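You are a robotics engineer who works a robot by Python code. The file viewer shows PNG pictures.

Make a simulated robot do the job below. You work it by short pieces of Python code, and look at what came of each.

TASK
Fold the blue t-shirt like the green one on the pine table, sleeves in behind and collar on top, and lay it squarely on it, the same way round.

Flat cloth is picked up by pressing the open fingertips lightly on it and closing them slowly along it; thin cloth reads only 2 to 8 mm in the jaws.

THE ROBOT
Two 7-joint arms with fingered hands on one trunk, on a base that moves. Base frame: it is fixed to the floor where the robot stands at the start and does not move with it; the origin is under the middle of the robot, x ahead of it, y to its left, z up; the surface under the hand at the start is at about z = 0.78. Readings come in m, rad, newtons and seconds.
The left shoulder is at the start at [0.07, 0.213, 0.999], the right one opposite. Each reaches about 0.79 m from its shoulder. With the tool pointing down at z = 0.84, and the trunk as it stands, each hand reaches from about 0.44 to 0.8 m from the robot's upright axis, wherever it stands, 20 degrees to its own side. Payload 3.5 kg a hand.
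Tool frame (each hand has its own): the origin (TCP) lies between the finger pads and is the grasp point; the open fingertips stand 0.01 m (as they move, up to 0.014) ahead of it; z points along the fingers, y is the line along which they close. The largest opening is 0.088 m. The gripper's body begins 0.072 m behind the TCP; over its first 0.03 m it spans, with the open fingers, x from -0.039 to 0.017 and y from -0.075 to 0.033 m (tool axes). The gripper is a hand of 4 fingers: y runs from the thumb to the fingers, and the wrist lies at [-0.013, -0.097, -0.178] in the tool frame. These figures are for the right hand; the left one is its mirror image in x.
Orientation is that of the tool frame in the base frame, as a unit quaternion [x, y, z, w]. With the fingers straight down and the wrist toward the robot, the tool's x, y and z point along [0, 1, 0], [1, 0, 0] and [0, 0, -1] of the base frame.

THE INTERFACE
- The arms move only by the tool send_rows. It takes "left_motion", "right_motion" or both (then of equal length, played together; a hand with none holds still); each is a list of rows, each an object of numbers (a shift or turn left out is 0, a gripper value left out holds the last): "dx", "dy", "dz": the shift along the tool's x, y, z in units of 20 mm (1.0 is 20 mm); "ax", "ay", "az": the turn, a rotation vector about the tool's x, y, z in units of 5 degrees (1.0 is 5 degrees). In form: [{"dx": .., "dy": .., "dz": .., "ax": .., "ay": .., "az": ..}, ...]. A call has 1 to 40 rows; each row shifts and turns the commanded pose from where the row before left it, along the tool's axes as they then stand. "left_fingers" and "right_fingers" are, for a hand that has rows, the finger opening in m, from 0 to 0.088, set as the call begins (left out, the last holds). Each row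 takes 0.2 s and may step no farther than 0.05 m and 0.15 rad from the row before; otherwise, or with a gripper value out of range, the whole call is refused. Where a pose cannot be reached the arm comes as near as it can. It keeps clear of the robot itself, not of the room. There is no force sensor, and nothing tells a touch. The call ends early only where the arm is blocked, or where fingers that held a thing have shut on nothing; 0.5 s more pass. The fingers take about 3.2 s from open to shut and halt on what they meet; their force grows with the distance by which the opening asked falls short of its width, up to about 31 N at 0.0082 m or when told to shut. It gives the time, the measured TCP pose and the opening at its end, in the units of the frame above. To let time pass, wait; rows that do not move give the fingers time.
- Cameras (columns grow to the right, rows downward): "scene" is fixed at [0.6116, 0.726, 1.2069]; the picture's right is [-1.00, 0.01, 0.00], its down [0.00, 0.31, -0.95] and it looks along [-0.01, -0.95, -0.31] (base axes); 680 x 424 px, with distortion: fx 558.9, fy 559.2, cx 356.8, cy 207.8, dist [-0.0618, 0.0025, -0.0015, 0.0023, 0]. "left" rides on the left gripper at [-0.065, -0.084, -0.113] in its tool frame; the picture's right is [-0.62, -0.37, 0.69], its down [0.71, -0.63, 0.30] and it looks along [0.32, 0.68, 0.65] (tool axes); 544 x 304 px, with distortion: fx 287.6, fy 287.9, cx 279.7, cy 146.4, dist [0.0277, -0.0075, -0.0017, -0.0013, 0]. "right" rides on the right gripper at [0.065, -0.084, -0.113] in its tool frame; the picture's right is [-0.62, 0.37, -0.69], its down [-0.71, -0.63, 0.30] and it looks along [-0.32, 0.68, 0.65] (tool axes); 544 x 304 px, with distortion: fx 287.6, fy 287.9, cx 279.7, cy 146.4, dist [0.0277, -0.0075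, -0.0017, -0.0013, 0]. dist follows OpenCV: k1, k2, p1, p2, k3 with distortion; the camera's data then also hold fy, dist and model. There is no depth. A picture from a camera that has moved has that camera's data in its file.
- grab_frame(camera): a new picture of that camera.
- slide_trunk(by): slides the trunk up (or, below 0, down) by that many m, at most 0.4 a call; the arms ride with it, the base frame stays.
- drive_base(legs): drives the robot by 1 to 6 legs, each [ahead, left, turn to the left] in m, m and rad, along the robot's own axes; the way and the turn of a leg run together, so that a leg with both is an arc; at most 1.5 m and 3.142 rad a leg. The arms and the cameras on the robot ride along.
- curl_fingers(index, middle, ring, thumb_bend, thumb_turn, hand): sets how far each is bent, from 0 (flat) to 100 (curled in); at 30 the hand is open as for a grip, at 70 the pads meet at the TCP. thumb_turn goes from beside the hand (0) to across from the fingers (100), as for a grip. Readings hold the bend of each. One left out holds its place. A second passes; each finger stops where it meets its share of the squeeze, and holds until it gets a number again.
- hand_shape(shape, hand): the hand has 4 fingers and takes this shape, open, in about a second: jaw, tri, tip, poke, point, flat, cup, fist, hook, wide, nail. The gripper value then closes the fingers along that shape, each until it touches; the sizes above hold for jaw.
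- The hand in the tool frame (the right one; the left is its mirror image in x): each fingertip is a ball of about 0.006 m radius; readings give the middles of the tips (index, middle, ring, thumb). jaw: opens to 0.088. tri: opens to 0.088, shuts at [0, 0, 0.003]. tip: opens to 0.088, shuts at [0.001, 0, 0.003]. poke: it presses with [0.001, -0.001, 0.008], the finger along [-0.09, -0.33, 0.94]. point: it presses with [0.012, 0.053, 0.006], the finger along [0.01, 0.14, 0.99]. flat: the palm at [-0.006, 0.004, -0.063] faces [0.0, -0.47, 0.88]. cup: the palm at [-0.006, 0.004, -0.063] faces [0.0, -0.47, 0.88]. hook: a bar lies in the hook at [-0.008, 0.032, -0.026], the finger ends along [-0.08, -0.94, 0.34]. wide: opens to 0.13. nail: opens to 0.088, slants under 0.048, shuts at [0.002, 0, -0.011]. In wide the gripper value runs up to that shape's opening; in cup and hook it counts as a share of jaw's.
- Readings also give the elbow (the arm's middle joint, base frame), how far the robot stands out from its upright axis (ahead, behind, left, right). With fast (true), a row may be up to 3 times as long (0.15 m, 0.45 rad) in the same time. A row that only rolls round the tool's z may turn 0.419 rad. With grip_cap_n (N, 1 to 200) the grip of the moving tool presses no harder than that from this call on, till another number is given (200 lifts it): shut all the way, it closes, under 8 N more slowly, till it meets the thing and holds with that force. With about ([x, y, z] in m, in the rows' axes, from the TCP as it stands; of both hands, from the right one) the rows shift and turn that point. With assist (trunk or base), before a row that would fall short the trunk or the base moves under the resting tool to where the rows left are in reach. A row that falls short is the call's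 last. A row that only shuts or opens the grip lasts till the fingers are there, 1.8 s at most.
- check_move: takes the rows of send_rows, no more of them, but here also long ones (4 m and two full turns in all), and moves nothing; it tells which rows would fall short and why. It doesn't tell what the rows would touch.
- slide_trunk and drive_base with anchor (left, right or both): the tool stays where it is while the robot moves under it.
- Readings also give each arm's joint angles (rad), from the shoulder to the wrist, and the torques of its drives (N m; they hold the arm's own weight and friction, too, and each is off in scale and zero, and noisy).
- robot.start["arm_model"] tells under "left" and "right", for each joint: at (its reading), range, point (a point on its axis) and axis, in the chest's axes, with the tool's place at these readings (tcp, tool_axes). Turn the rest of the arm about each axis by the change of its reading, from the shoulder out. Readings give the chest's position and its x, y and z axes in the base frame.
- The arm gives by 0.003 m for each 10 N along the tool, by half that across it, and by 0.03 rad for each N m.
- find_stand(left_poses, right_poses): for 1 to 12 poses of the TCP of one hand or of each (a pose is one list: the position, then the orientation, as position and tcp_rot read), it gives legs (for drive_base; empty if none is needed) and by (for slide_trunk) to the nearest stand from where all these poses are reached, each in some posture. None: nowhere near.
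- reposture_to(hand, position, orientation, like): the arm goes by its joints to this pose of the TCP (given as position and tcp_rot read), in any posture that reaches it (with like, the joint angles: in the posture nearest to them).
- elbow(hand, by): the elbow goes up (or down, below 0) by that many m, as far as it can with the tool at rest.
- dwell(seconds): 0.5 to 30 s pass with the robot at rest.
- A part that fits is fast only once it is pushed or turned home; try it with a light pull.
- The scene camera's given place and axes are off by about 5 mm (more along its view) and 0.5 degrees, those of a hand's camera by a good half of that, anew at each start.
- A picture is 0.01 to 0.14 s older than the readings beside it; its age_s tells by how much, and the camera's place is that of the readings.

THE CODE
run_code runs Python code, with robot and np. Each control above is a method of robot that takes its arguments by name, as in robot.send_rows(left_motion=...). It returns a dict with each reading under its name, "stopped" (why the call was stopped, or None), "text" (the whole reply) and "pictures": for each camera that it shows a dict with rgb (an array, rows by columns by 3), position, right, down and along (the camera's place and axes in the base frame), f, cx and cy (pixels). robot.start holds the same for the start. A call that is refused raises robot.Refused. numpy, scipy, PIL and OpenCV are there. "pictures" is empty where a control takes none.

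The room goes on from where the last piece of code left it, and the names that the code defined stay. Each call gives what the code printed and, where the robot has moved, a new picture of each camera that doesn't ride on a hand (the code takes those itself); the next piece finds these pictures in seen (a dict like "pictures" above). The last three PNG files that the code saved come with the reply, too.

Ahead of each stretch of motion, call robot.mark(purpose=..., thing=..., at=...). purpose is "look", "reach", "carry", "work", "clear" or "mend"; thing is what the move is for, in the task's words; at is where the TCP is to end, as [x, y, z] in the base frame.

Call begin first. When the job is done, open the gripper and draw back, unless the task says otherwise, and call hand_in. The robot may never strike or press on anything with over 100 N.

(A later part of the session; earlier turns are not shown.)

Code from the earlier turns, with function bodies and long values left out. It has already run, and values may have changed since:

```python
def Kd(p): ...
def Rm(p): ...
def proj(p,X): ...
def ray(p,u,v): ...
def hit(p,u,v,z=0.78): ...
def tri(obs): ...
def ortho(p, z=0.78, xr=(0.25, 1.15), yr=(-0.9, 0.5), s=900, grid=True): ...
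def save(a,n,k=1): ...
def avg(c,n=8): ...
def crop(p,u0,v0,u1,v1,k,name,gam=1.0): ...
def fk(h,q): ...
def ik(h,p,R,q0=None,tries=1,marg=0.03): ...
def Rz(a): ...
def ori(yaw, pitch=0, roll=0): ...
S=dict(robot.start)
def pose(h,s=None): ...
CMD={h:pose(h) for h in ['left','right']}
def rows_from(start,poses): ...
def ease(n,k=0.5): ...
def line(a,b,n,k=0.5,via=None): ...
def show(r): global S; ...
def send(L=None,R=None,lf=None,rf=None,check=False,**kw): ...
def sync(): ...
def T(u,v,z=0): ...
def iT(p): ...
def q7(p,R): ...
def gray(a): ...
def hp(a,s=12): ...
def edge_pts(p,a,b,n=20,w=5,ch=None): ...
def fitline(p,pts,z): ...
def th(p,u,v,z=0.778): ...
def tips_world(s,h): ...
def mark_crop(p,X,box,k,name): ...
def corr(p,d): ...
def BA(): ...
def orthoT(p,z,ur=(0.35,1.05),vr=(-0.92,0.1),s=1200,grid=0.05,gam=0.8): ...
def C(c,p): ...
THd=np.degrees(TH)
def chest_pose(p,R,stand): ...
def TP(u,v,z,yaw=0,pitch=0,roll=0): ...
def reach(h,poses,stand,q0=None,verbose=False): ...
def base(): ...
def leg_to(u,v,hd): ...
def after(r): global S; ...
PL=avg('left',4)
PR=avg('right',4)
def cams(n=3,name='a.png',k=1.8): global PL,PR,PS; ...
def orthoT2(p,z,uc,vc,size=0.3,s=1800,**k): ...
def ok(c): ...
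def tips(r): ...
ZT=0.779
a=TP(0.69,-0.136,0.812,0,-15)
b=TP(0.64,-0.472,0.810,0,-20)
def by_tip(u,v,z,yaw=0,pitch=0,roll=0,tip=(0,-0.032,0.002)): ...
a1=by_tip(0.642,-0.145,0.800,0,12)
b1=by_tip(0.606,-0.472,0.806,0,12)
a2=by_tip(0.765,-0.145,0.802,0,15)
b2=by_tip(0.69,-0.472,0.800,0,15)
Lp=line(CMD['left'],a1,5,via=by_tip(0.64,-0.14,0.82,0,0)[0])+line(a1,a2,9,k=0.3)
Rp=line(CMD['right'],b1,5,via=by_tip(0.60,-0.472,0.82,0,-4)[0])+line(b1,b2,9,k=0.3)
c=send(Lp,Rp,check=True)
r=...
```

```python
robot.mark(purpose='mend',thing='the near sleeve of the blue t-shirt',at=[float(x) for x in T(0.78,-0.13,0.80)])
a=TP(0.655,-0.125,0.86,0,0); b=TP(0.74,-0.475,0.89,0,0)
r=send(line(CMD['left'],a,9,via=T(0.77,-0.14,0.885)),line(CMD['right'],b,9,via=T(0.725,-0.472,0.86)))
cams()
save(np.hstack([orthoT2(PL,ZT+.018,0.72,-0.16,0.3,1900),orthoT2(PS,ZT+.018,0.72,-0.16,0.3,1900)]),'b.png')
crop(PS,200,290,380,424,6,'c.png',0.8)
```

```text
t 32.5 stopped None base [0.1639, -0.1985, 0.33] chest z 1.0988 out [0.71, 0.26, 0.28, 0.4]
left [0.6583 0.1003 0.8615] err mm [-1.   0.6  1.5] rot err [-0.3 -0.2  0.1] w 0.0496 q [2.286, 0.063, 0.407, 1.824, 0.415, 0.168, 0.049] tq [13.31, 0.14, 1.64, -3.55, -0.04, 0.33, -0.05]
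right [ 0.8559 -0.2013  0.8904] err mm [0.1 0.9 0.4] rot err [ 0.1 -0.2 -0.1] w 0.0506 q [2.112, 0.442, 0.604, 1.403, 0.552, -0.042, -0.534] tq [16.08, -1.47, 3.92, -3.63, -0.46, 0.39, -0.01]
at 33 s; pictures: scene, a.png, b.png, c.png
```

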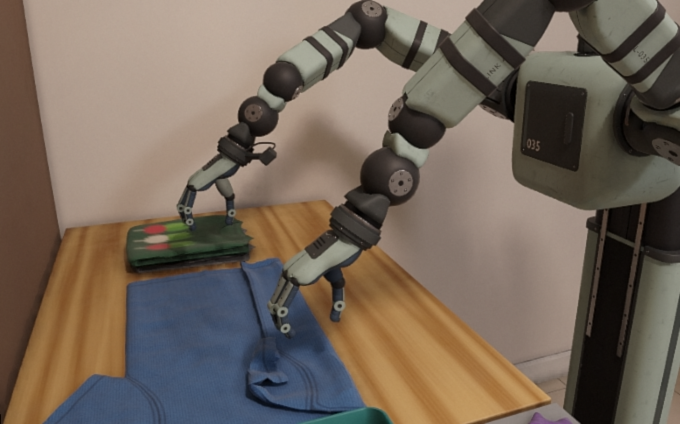

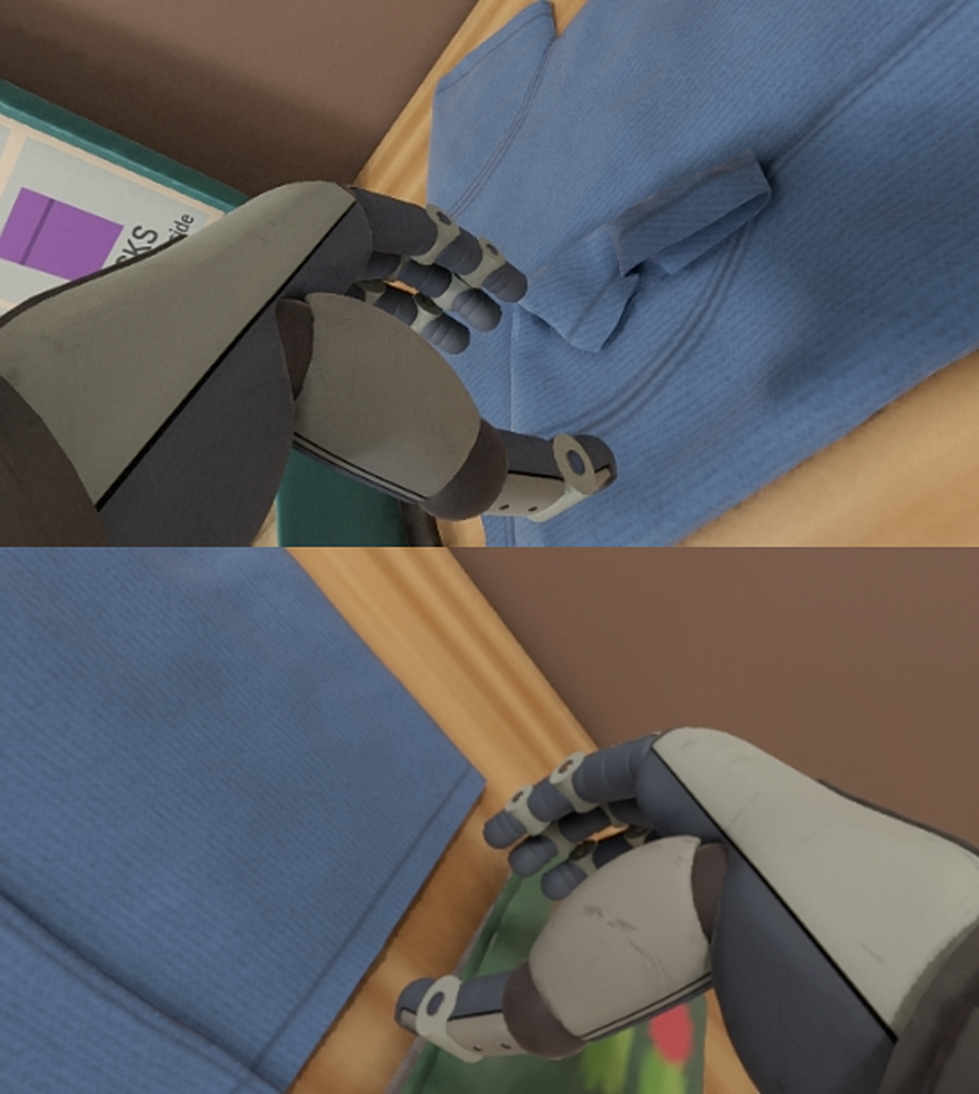

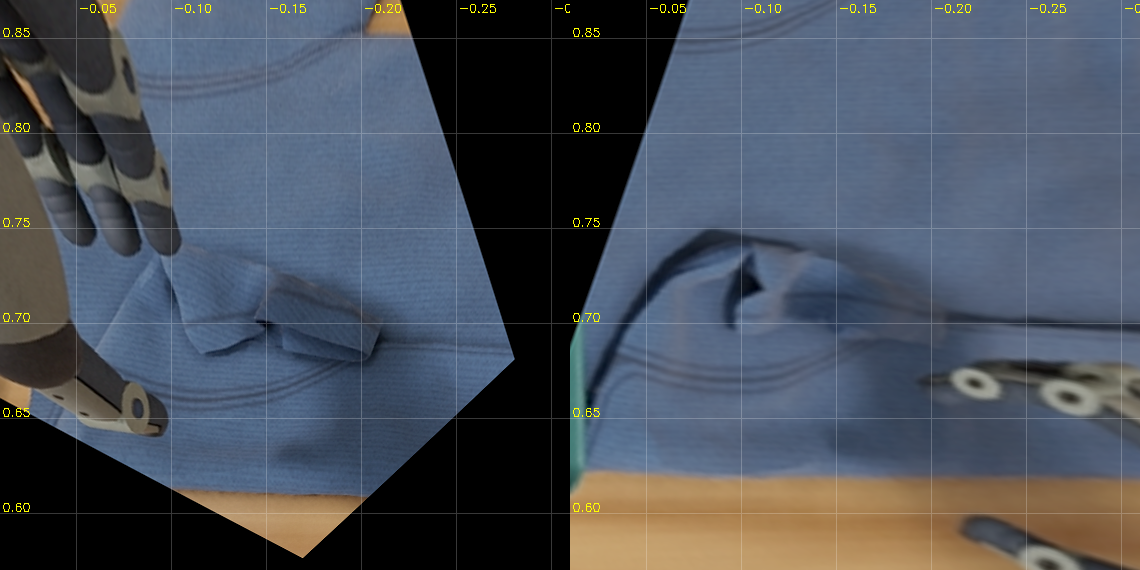

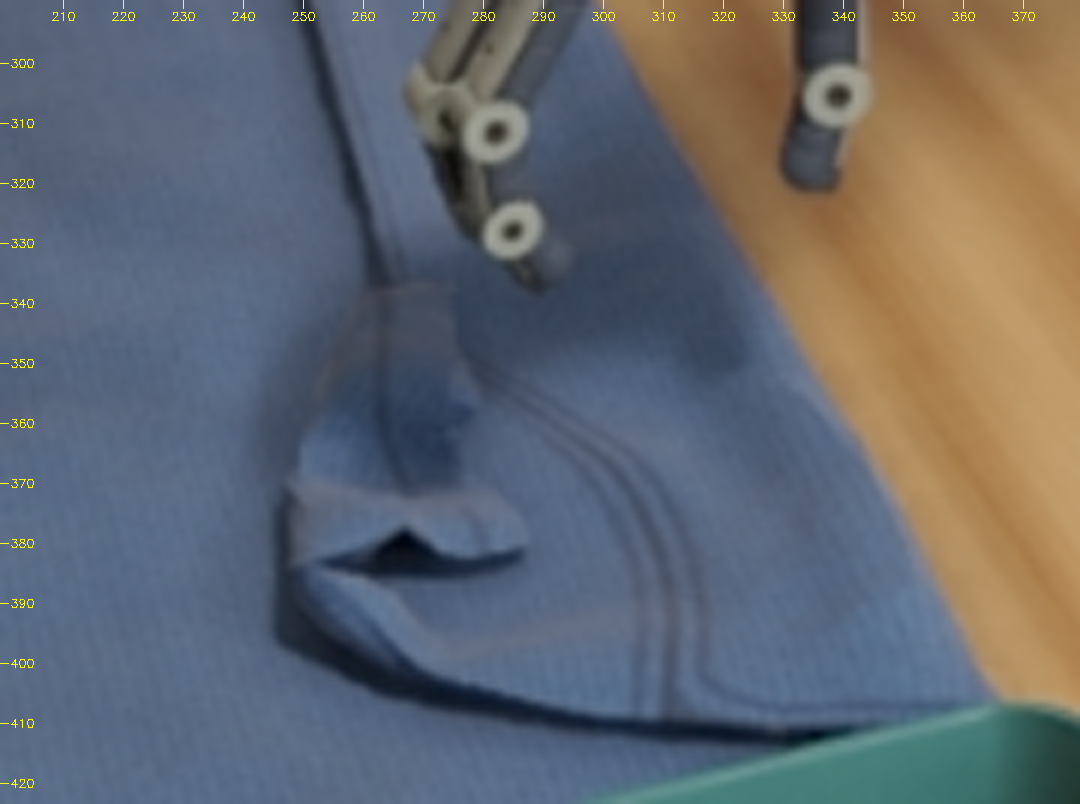

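```python
a1=by_tip(0.668,-0.116,0.7935,0,22); a2=by_tip(0.745,-0.116,0.7915,0,22)
Lp=line(CMD['left'],a1,6,via=by_tip(0.645,-0.118,0.80,0,15)[0])+line(a1,a2,7,k=0.2)
c=send(Lp,check=True); print(c['text'].split('\n')[0])
if ok(c):
    r=send(Lp)
    cams()
    crop(PS,180,290,360,424,6,'c.png',0.8)
```

```text
every row is in reach
t 35.5 stopped None base [0.1639, -0.1985, 0.33] chest z 1.0988 out [0.73, 0.26, 0.27, 0.4]
left [0.7683 0.1482 0.8062] err mm [-0.2  0.5  0.9] rot err [-0.3  0.2  0. ] w 0.0496 q [1.918, -0.021, 0.269, 1.408, 0.258, 0.527, -0.019] tq [15.65, 0.02, 1.22, -3.23, 0.03, 0.6, -0.01]
right [ 0.8563 -0.2014  0.8906] err mm [0.5 0.8 0.6] rot err [ 0.1 -0.2 -0.1] w 0.0506 q [2.114, 0.443, 0.604, 1.405, 0.552, -0.042, -0.536] tq [16.24, -1.29, 4.11, -3.12, -0.44, 0.37, -0.03]
at 36 s; pictures: scene, a.png, c.png
```

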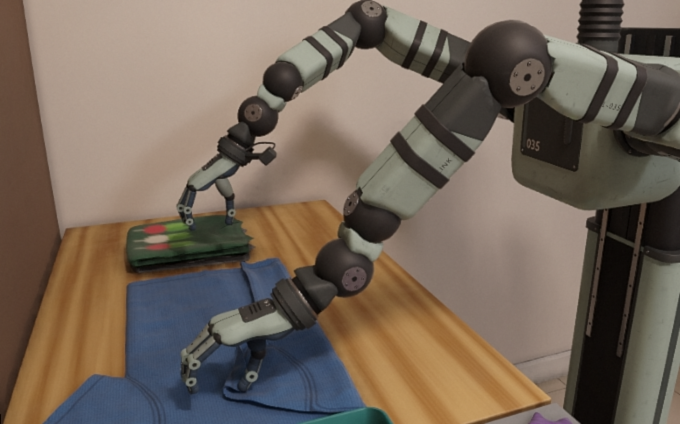

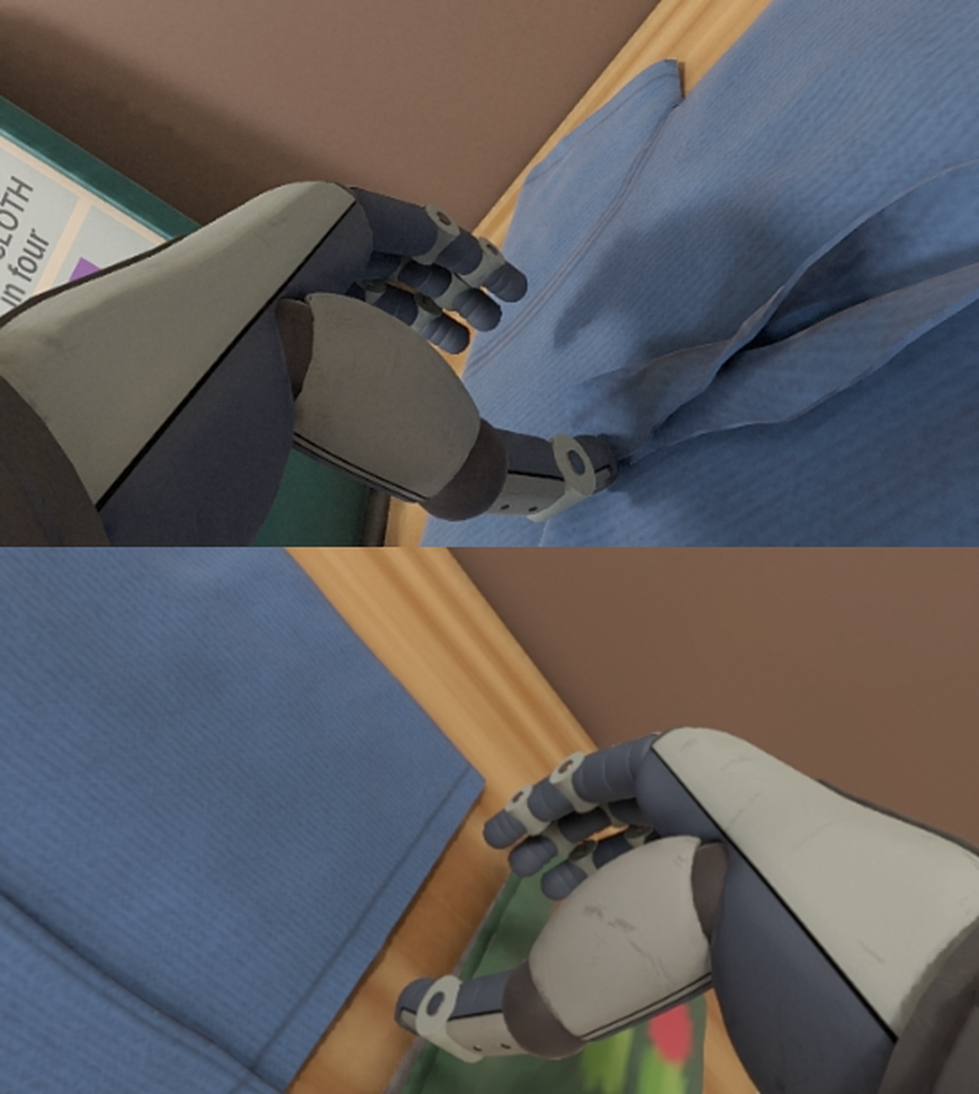

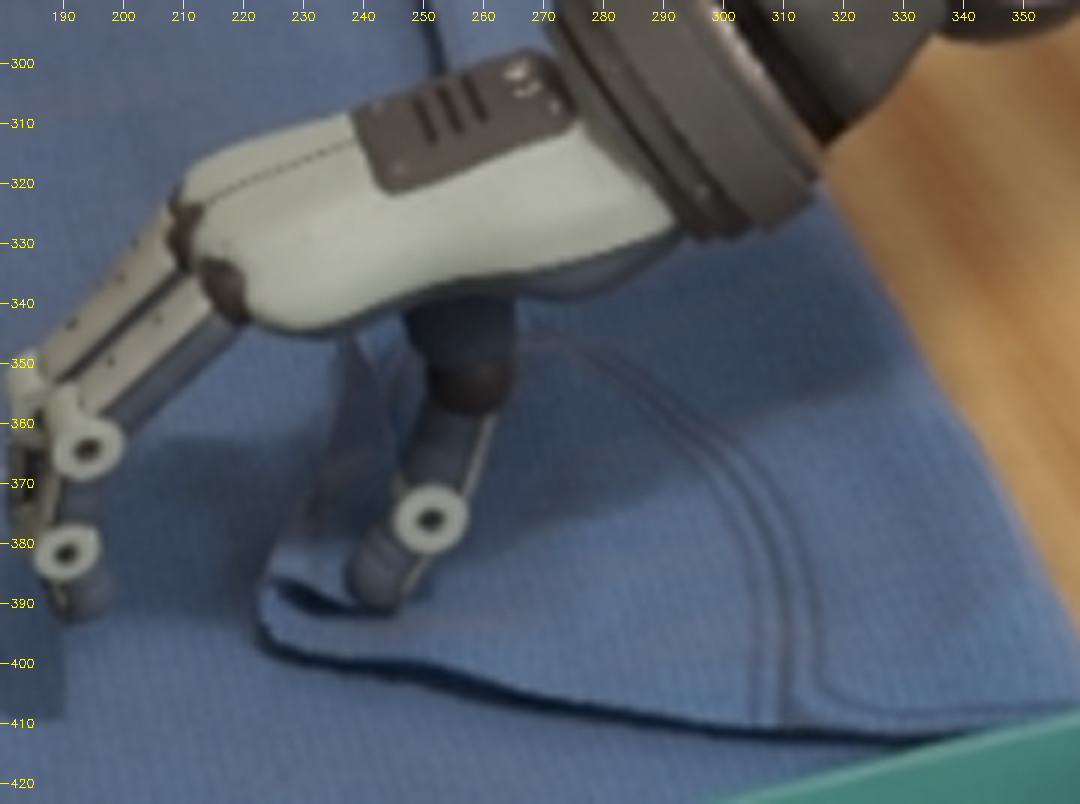

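```python
a3=by_tip(0.802,-0.116,0.7915,0,24); a4=TP(0.79,-0.13,0.90,0,10)
Lp=line(CMD['left'],a3,5,k=0.2)+line(a3,a4,6,via=a3[0]+np.array([0.005,0,0.05]))
c=send(Lp,check=True); print(c['text'].split('\n')[0])
if ok(c):
    r=send(Lp)
    cams()
    save(orthoT(PS,ZT+0.008,(0.5,1.02),(-0.6,0.05),1500),'c.png')
```

```text
every row is in reach
t 38.3 stopped None base [0.1639, -0.1985, 0.33] chest z 1.0988 out [0.75, 0.26, 0.27, 0.4]
left [0.7869 0.1403 0.9015] err mm [-1.4  0.5  1.5] rot err [-0.1  0.  -0. ] w 0.0496 q [2.119, -0.037, 0.316, 1.274, 0.316, -0.007, -0.051] tq [15.54, 0.53, 1.25, -4.82, -0.02, 0.38, -0.05]
right [ 0.856  -0.2017  0.8908] err mm [0.2 0.5 0.8] rot err [ 0.1 -0.2 -0.1] w 0.0506 q [2.114, 0.443, 0.604, 1.405, 0.552, -0.042, -0.536] tq [15.15, -2.07, 4.22, -3.72, -0.42, 0.4, -0.02]
at 38 s; pictures: scene, a.png, c.png
```

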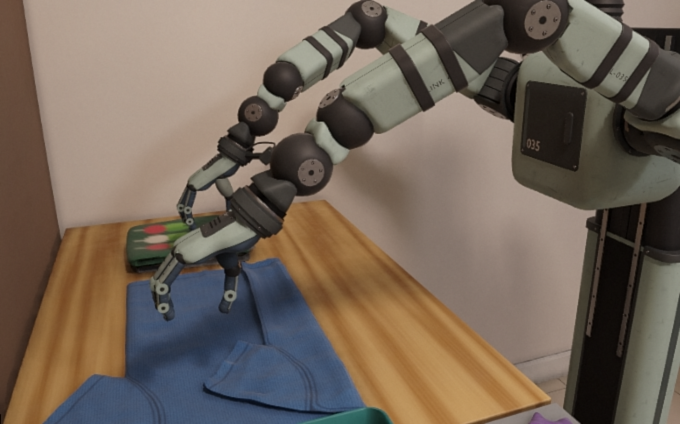

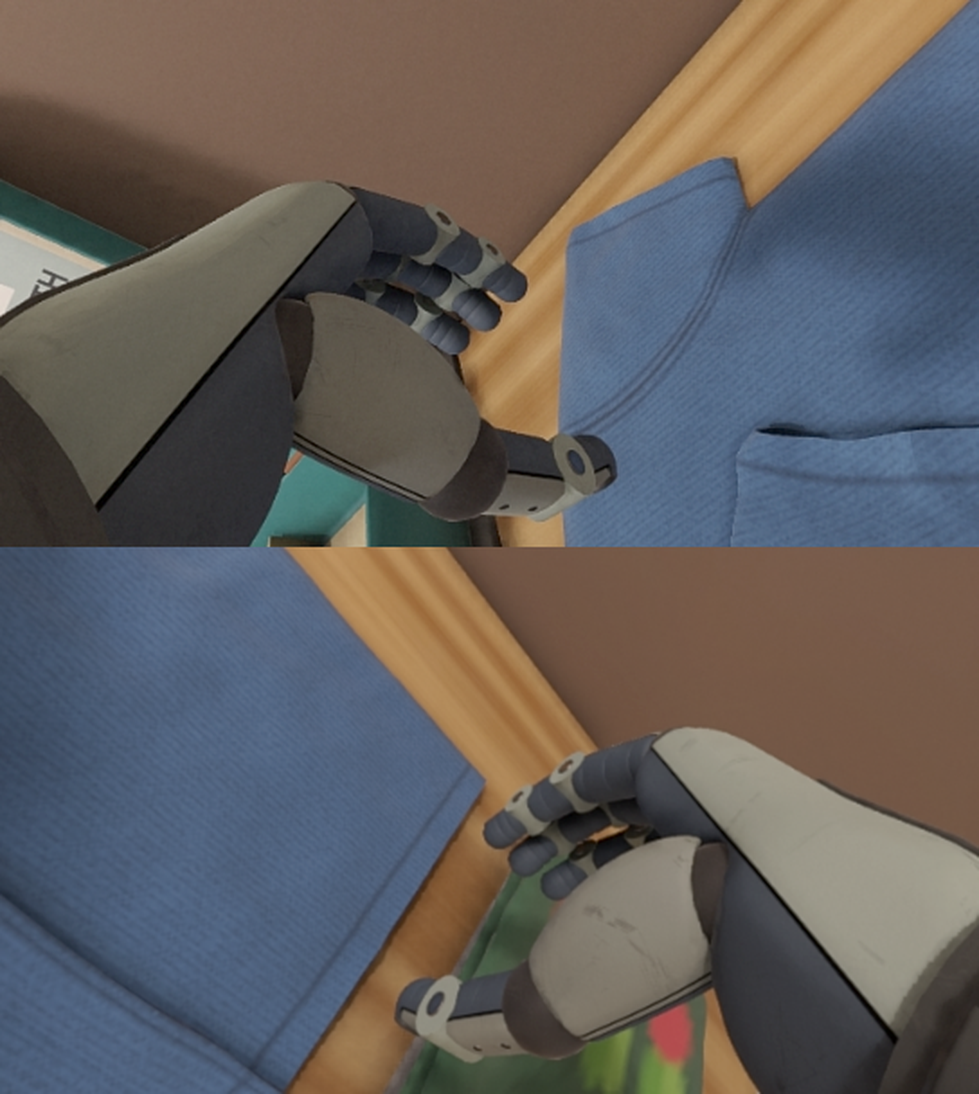

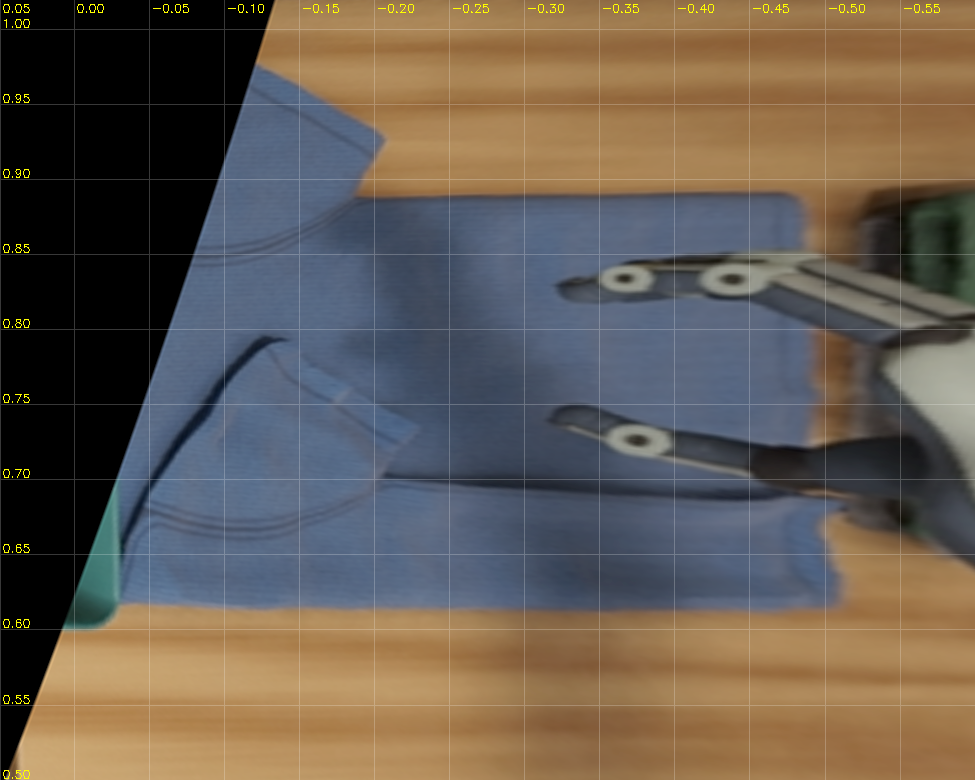

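```python
robot.mark(purpose='reach',thing='the far sleeve and hem of the blue t-shirt',at=[float(x) for x in T(0.94,-0.135,0.79)])
l=leg_to(0.232,-0.243,-0.5); print(l)
after(robot.drive_base(legs=[l]))
cams()
save(np.hstack([orthoT2(PL,ZT+.004,0.90,-0.17,0.3,1900),orthoT2(PR,ZT+.004,0.90,-0.43,0.3,1900)]),'b.png')
```

```text
[0.14334592607671373, -8.76986169848138e-05, -0.00013277137307177167]
t 40.3 stopped None base [0.2999, -0.147, 0.335] chest z 1.0989 out [0.75, 0.26, 0.27, 0.4]
left [0.9217 0.1856 0.8998] err mm [0. 0. 0.] rot err [0. 0. 0.] w 0.0496 q [2.117, -0.038, 0.316, 1.271, 0.316, -0.009, -0.052] tq [16.62, 0.82, 1.3, -4.36, -0.05, 0.53, 0.03]
right [ 0.9896 -0.1566  0.8898] err mm [0. 0. 0.] rot err [0. 0. 0.] w 0.0506 q [2.114, 0.443, 0.602, 1.407, 0.552, -0.042, -0.536] tq [16.02, -1.24, 4.05, -3.21, -0.28, 0.48, 0.07]
base in table frame [ 0.234 -0.238  0.   ] -0.20591386311742
at 40 s; pictures: scene, a.png, b.png
```

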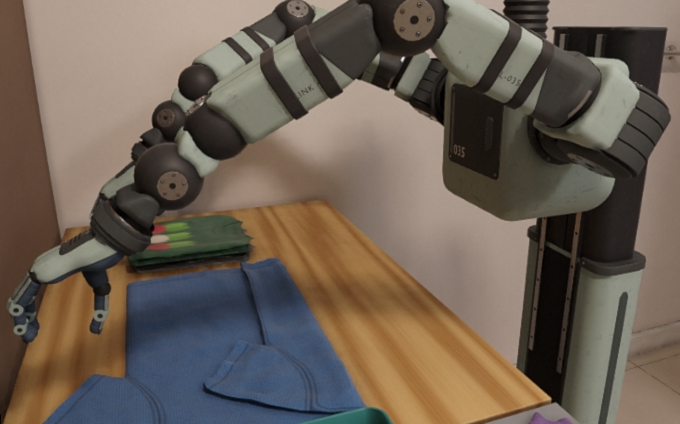

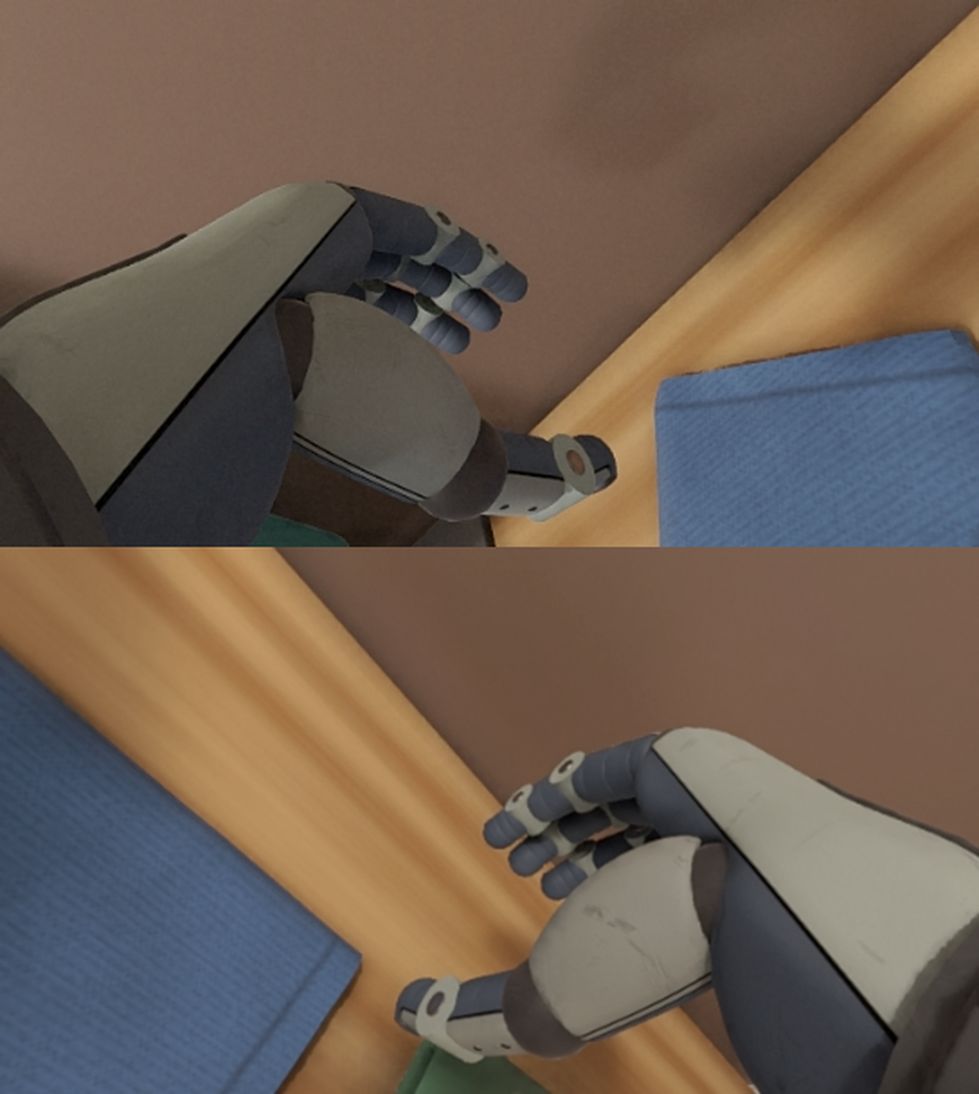

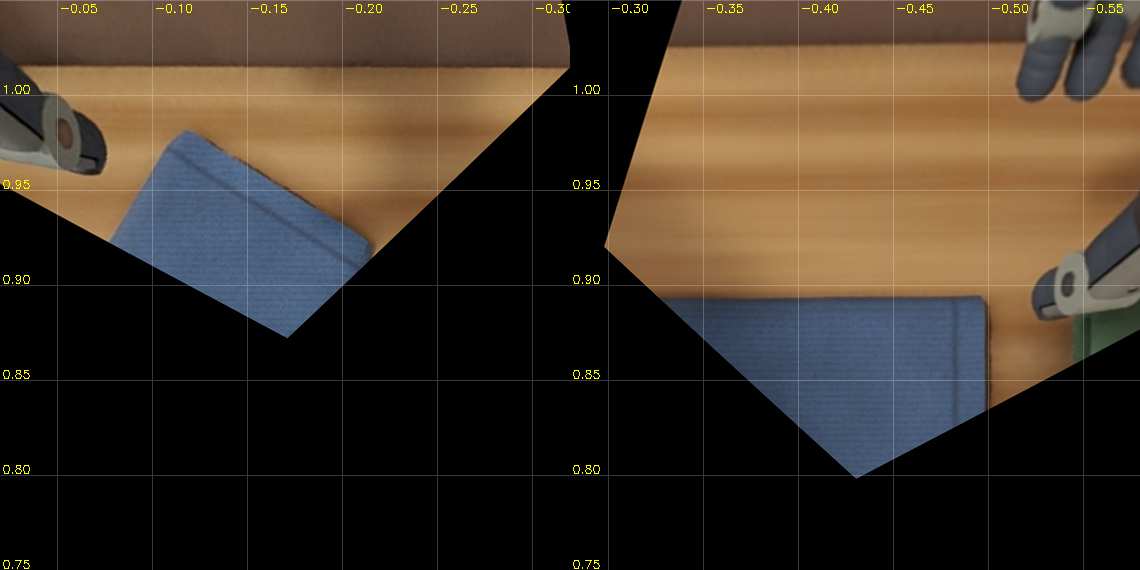

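```python
gl=TP(0.933,-0.1375,0.788,-30); gr=TP(0.862,-0.468,0.7895,0)
Lp=line(CMD['left'],gl,9,via=T(0.933,-0.1375,0.83)); Rp=line(CMD['right'],gr,9,via=T(0.862,-0.468,0.83))
c=send(Lp,Rp,check=True); print(c['text'].split('\n')[0])
if ok(c):
    r=send(Lp,Rp,lf=0.036,rf=0.036); tips(r)
    cams()
```

```text
every row is in reach
t 43.3 stopped None base [0.3, -0.1469, 0.335] chest z 1.099 out [0.76, 0.26, 0.27, 0.4]
left [0.9252 0.1794 0.7892] err mm [-0.5 -0.8  1.2] rot err [-0.   0.  -0.1] w 0.0368 q [1.721, 0.01, 0.204, 0.789, -0.129, -0.368, -0.476] tq [17.08, -0.32, 1.07, -4.76, -0.38, 0.31, -0.05]
right [ 0.9679 -0.1543  0.7932] err mm [-0.6  0.8  3.7] rot err [ 0.1 -0.2 -0.1] w 0.0358 q [1.925, 0.431, 0.565, 1.438, 0.422, 0.152, -0.508] tq [13.07, -1.09, 2.76, -2.48, -0.23, 0.12, -0.1]
left tips z tool [0.0033, 0.0033, 0.0009, 0.0018] y [0.0251, 0.0242, 0.0238, -0.0242] bend [54.0, 54.0, 54.0, 53.0, 100.0]
right tips z tool [0.0027, 0.0034, -0.0004, 0.0028] y [0.0242, 0.0237, 0.0256, -0.0249] bend [54.0, 54.0, 53.0, 54.0, 100.0]
at 43 s; pictures: scene, a.png
```

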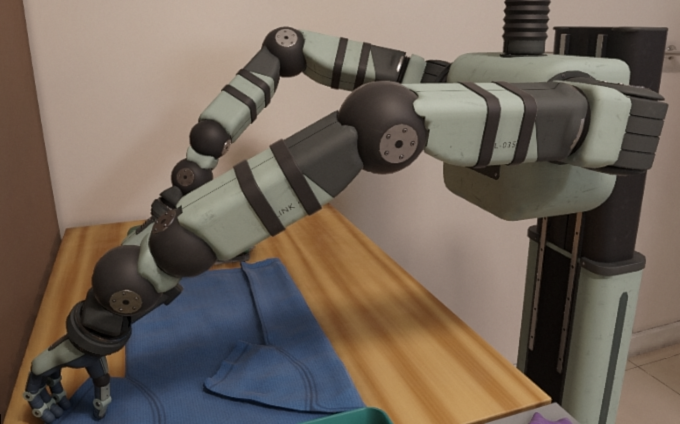

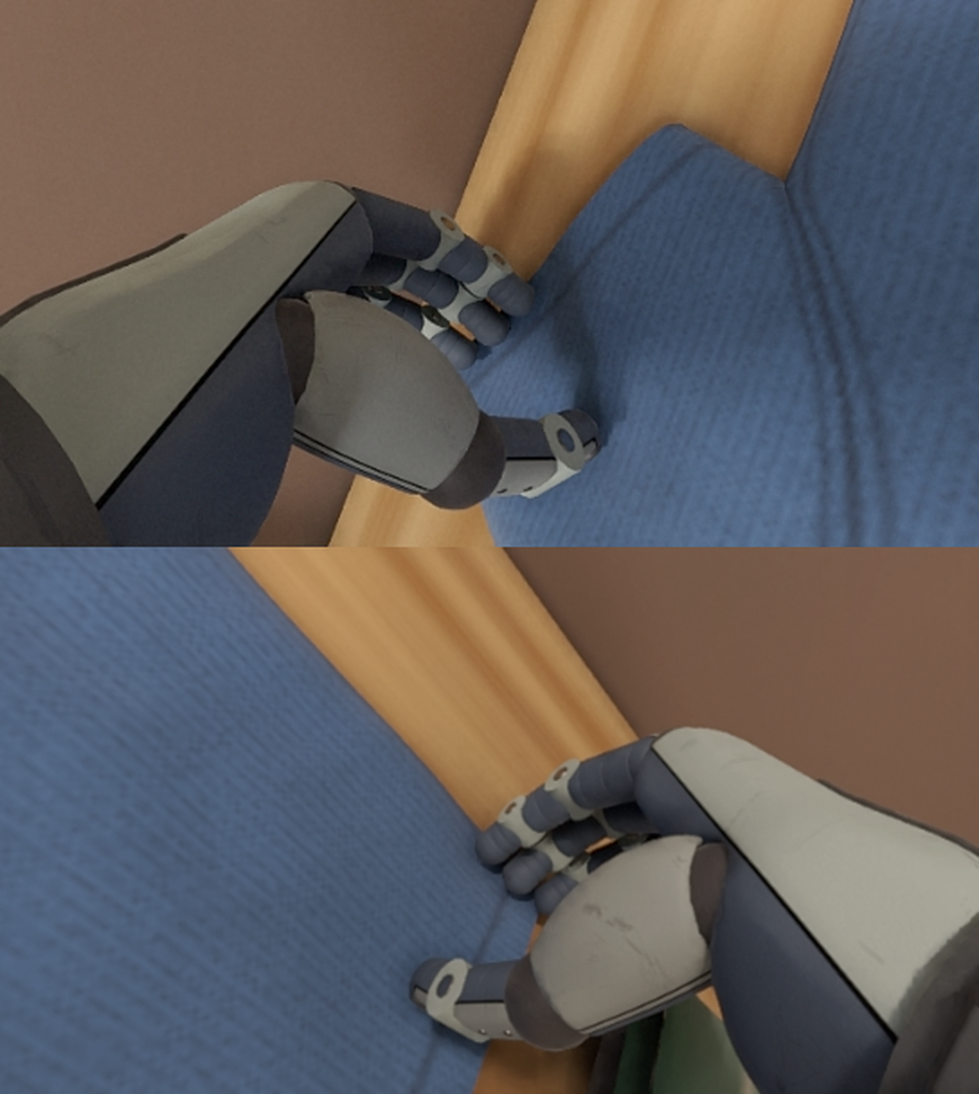

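```python
robot.mark(purpose='work',thing='the far side of the blue t-shirt',at=[float(x) for x in T(0.69,-0.135,0.80)])
n=np.array([0.866,-0.5])
r=send([TP(0.933,-0.1375,0.785,-30)],[TP(0.862,-0.468,0.790,0)])
f=[min(1,(i+1)/6.5) for i in range(9)]
Lp=[TP(0.933-0.015*x*n[0],-0.1375-0.015*x*n[1],0.785,-30) for x in f]
Rp=[TP(0.862-0.015*x,-0.468,0.790) for x in f]
r=send(Lp,Rp,lf=0.0,rf=0.0); tips(r)
cams(name='b.png')
a=TP(0.875,-0.13,0.865,-20,5); b=TP(0.832,-0.468,0.832,0,8)
r=send(line(CMD['left'],a,7,via=T(0.915,-0.13,0.835)),line(CMD['right'],b,7,via=T(0.845,-0.468,0.815))); tips(r)
cams()
```

```text
t 44.8 stopped None base [0.3001, -0.1469, 0.335] chest z 1.099 out [0.76, 0.26, 0.27, 0.4]
left [0.9249 0.1799 0.786 ] err mm [-0.8 -0.3  1. ] rot err [ 0.   0.  -0.1] w 0.0368 q [1.709, 0.01, 0.204, 0.778, -0.131, -0.368, -0.478] tq [17.06, 0.21, 0.87, -4.3, -0.29, 0.19, -0.04]
right [ 0.9679 -0.1546  0.7932] err mm [-0.6  0.5  3.2] rot err [ 0.1 -0.2 -0.1] w 0.0358 q [1.923, 0.431, 0.565, 1.436, 0.422, 0.15, -0.51] tq [13.33, -1.15, 3.29, -1.89, -0.09, 0.21, -0.05]
t 47.1 stopped None base [0.3001, -0.1469, 0.335] chest z 1.099 out [0.73, 0.26, 0.28, 0.4]
left [0.9109 0.1827 0.7875] err mm [-0.1 -0.3  2.5] rot err [-0.  -0.2  0. ] w 0.0 q [1.775, 0.035, 0.192, 0.918, -0.143, -0.295, -0.489] tq [14.52, 0.17, 0.5, -3.48, -0.1, -0.15, -0.08]
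right [ 0.9545 -0.1587  0.7947] err mm [0.1 1.4 4.7] rot err [ 0.2 -0.5 -0.2] w 0.0 q [1.953, 0.456, 0.557, 1.518, 0.426, 0.197, -0.496] tq [12.46, -0.71, 2.72, -1.32, 0.21, -0.1, -0.11]
left tips z tool [0.004, 0.0039, -0.0001, 0.0043] y [0.0035, 0.0032, -0.0007, -0.0108] bend [70.0, 71.0, 72.0, 70.0, 100.0]
right tips z tool [0.0023, 0.0041, -0.0002, 0.0035] y [0.0021, 0.0026, -0.0027, -0.006] bend [70.0, 70.0, 72.0, 70.0, 100.0]
t 50.3 stopped None base [0.3, -0.1469, 0.335] chest z 1.0989 out [0.68, 0.26, 0.28, 0.43]
left [0.8675 0.1676 0.8652] err mm [-1.  -0.4  0.2] rot err [ 0.1 -0.1 -0.3] w 0.0 q [2.161, 0.063, 0.218, 1.489, -0.019, 0.017, -0.351] tq [14.91, -0.45, 1.27, -4.49, -0.41, 0.31, -0.05]
right [ 0.9389 -0.1649  0.8327] err mm [-1.3  0.2  0.7] rot err [ 0.1 -0.  -0.1] w 0.0 q [2.075, 0.56, 0.555, 1.752, 0.419, 0.405, -0.506] tq [13.87, -2.33, 4.34, -2.59, -0.38, 0.36, -0.05]
left tips z tool [0.004, 0.004, 0.0002, 0.0029] y [0.0047, 0.0001, -0.0019, -0.0065] bend [69.0, 71.0, 72.0, 71.0, 100.0]
right tips z tool [0.0032, 0.0041, -0.0002, 0.0028] y [0.0009, 0.0026, -0.0027, -0.0055] bend [70.0, 70.0, 72.0, 70.0, 100.0]
at 51 s; pictures: scene, b.png, a.png
```

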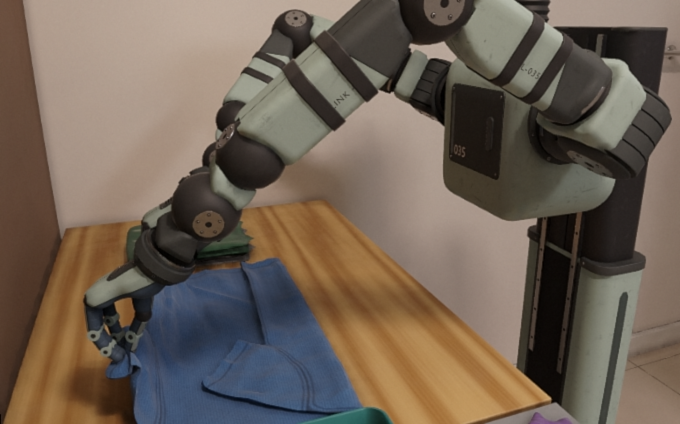

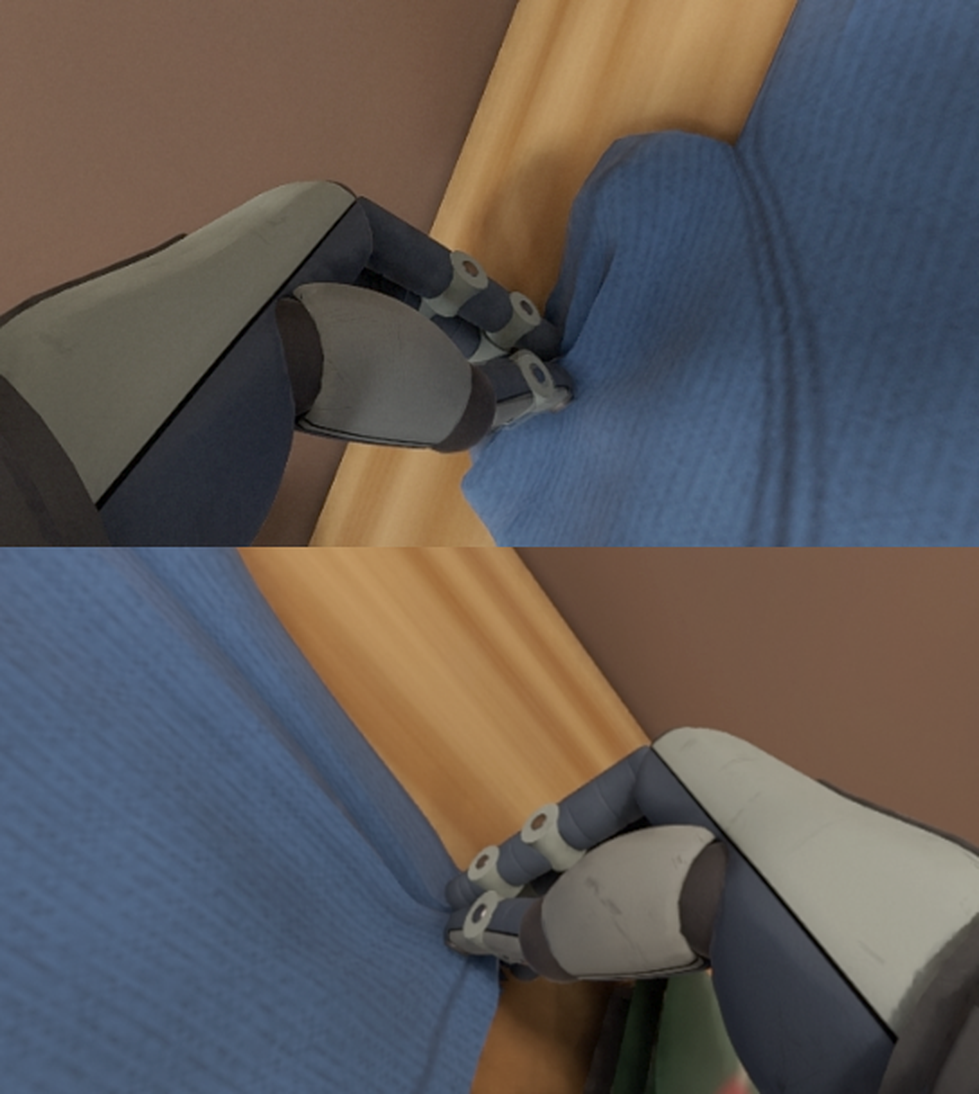

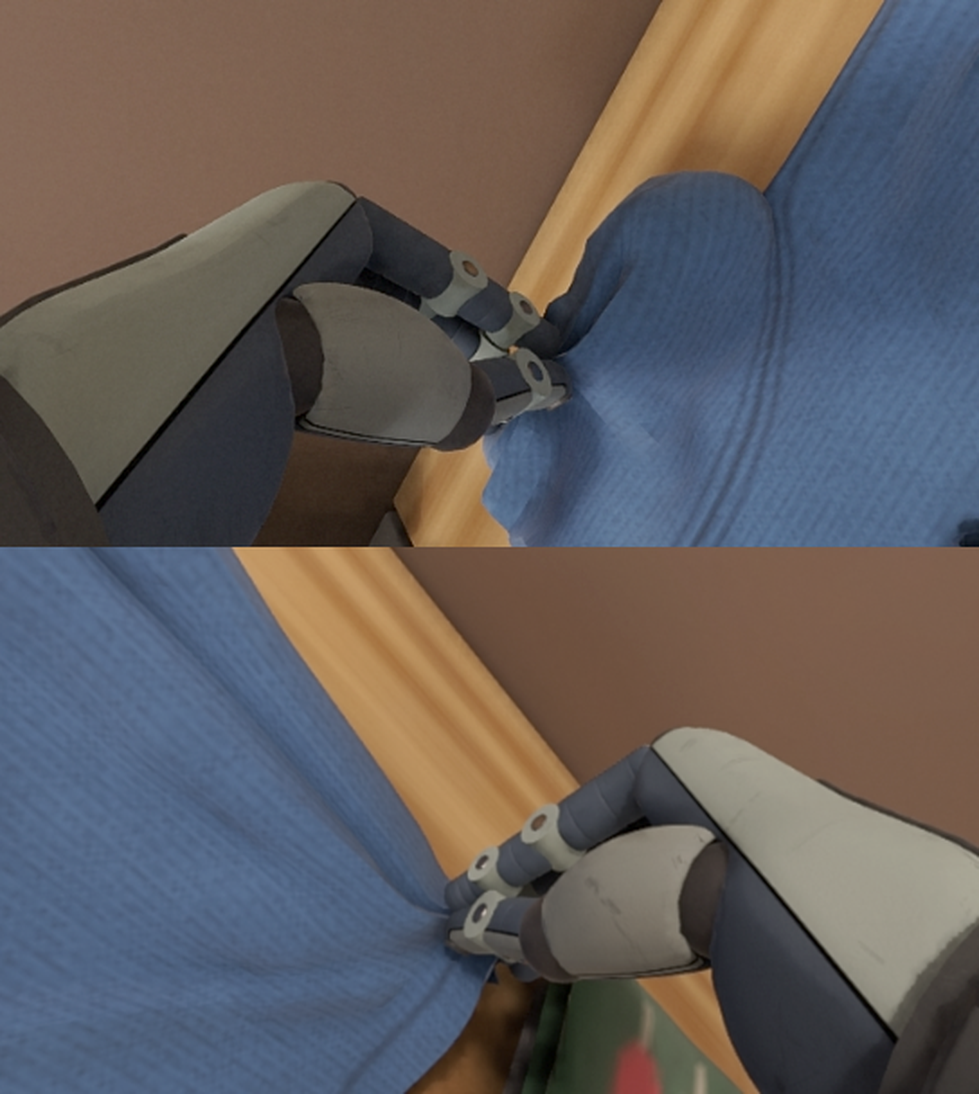

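```python
a=TP(0.722,-0.131,0.822,15,18); b=TP(0.775,-0.468,0.815,0,20)
Lp=line(CMD['left'],a,13,via=T(0.76,-0.13,0.925)); Rp=line(CMD['right'],b,13,via=T(0.78,-0.468,0.855))
c=send(Lp,Rp,check=True); print(c['text'].split('\n')[0])
if ok(c):
    r=send(Lp,Rp); tips(r)
    cams()
    save(np.hstack([orthoT2(PL,ZT+.01,0.76,-0.17,0.3,1900),orthoT2(PR,ZT+.01,0.76,-0.43,0.3,1900)]),'b.png')
    save(orthoT(PS,ZT+0.008,(0.5,1.02),(-0.6,0.05),1500),'c.png')
```

```text
every row is in reach
t 54.4 stopped None base [0.3, -0.1469, 0.335] chest z 1.0982 out [0.57, 0.26, 0.28, 0.47]
left [0.7236 0.1157 0.8231] err mm [-0.9 -0.6  1.1] rot err [-0.2 -0.3 -0.1] w 0.0 q [2.105, -0.243, 0.567, 2.122, 1.147, 0.635, 1.033] tq [11.3, 1.72, 0.86, -0.68, 1.01, 0.28, 0.0]
right [ 0.8852 -0.1845  0.8156] err mm [-1.2 -0.5  0.6] rot err [-0.1  0.2  0.1] w 0.0 q [2.054, 0.684, 0.426, 2.065, 0.12, 0.876, -0.696] tq [12.82, -2.23, 3.93, -0.88, -0.6, 0.53, -0.01]
left tips z tool [0.0038, 0.0049, 0.0002, 0.0029] y [0.0037, 0.0009, -0.0019, -0.0064] bend [69.0, 71.0, 72.0, 71.0, 100.0]
right tips z tool [0.0038, 0.0038, -0.0002, 0.0033] y [-0.0006, 0.0035, -0.0027, -0.0055] bend [71.0, 70.0, 72.0, 70.0, 100.0]
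at 55 s; pictures: scene, a.png, b.png, c.png
```

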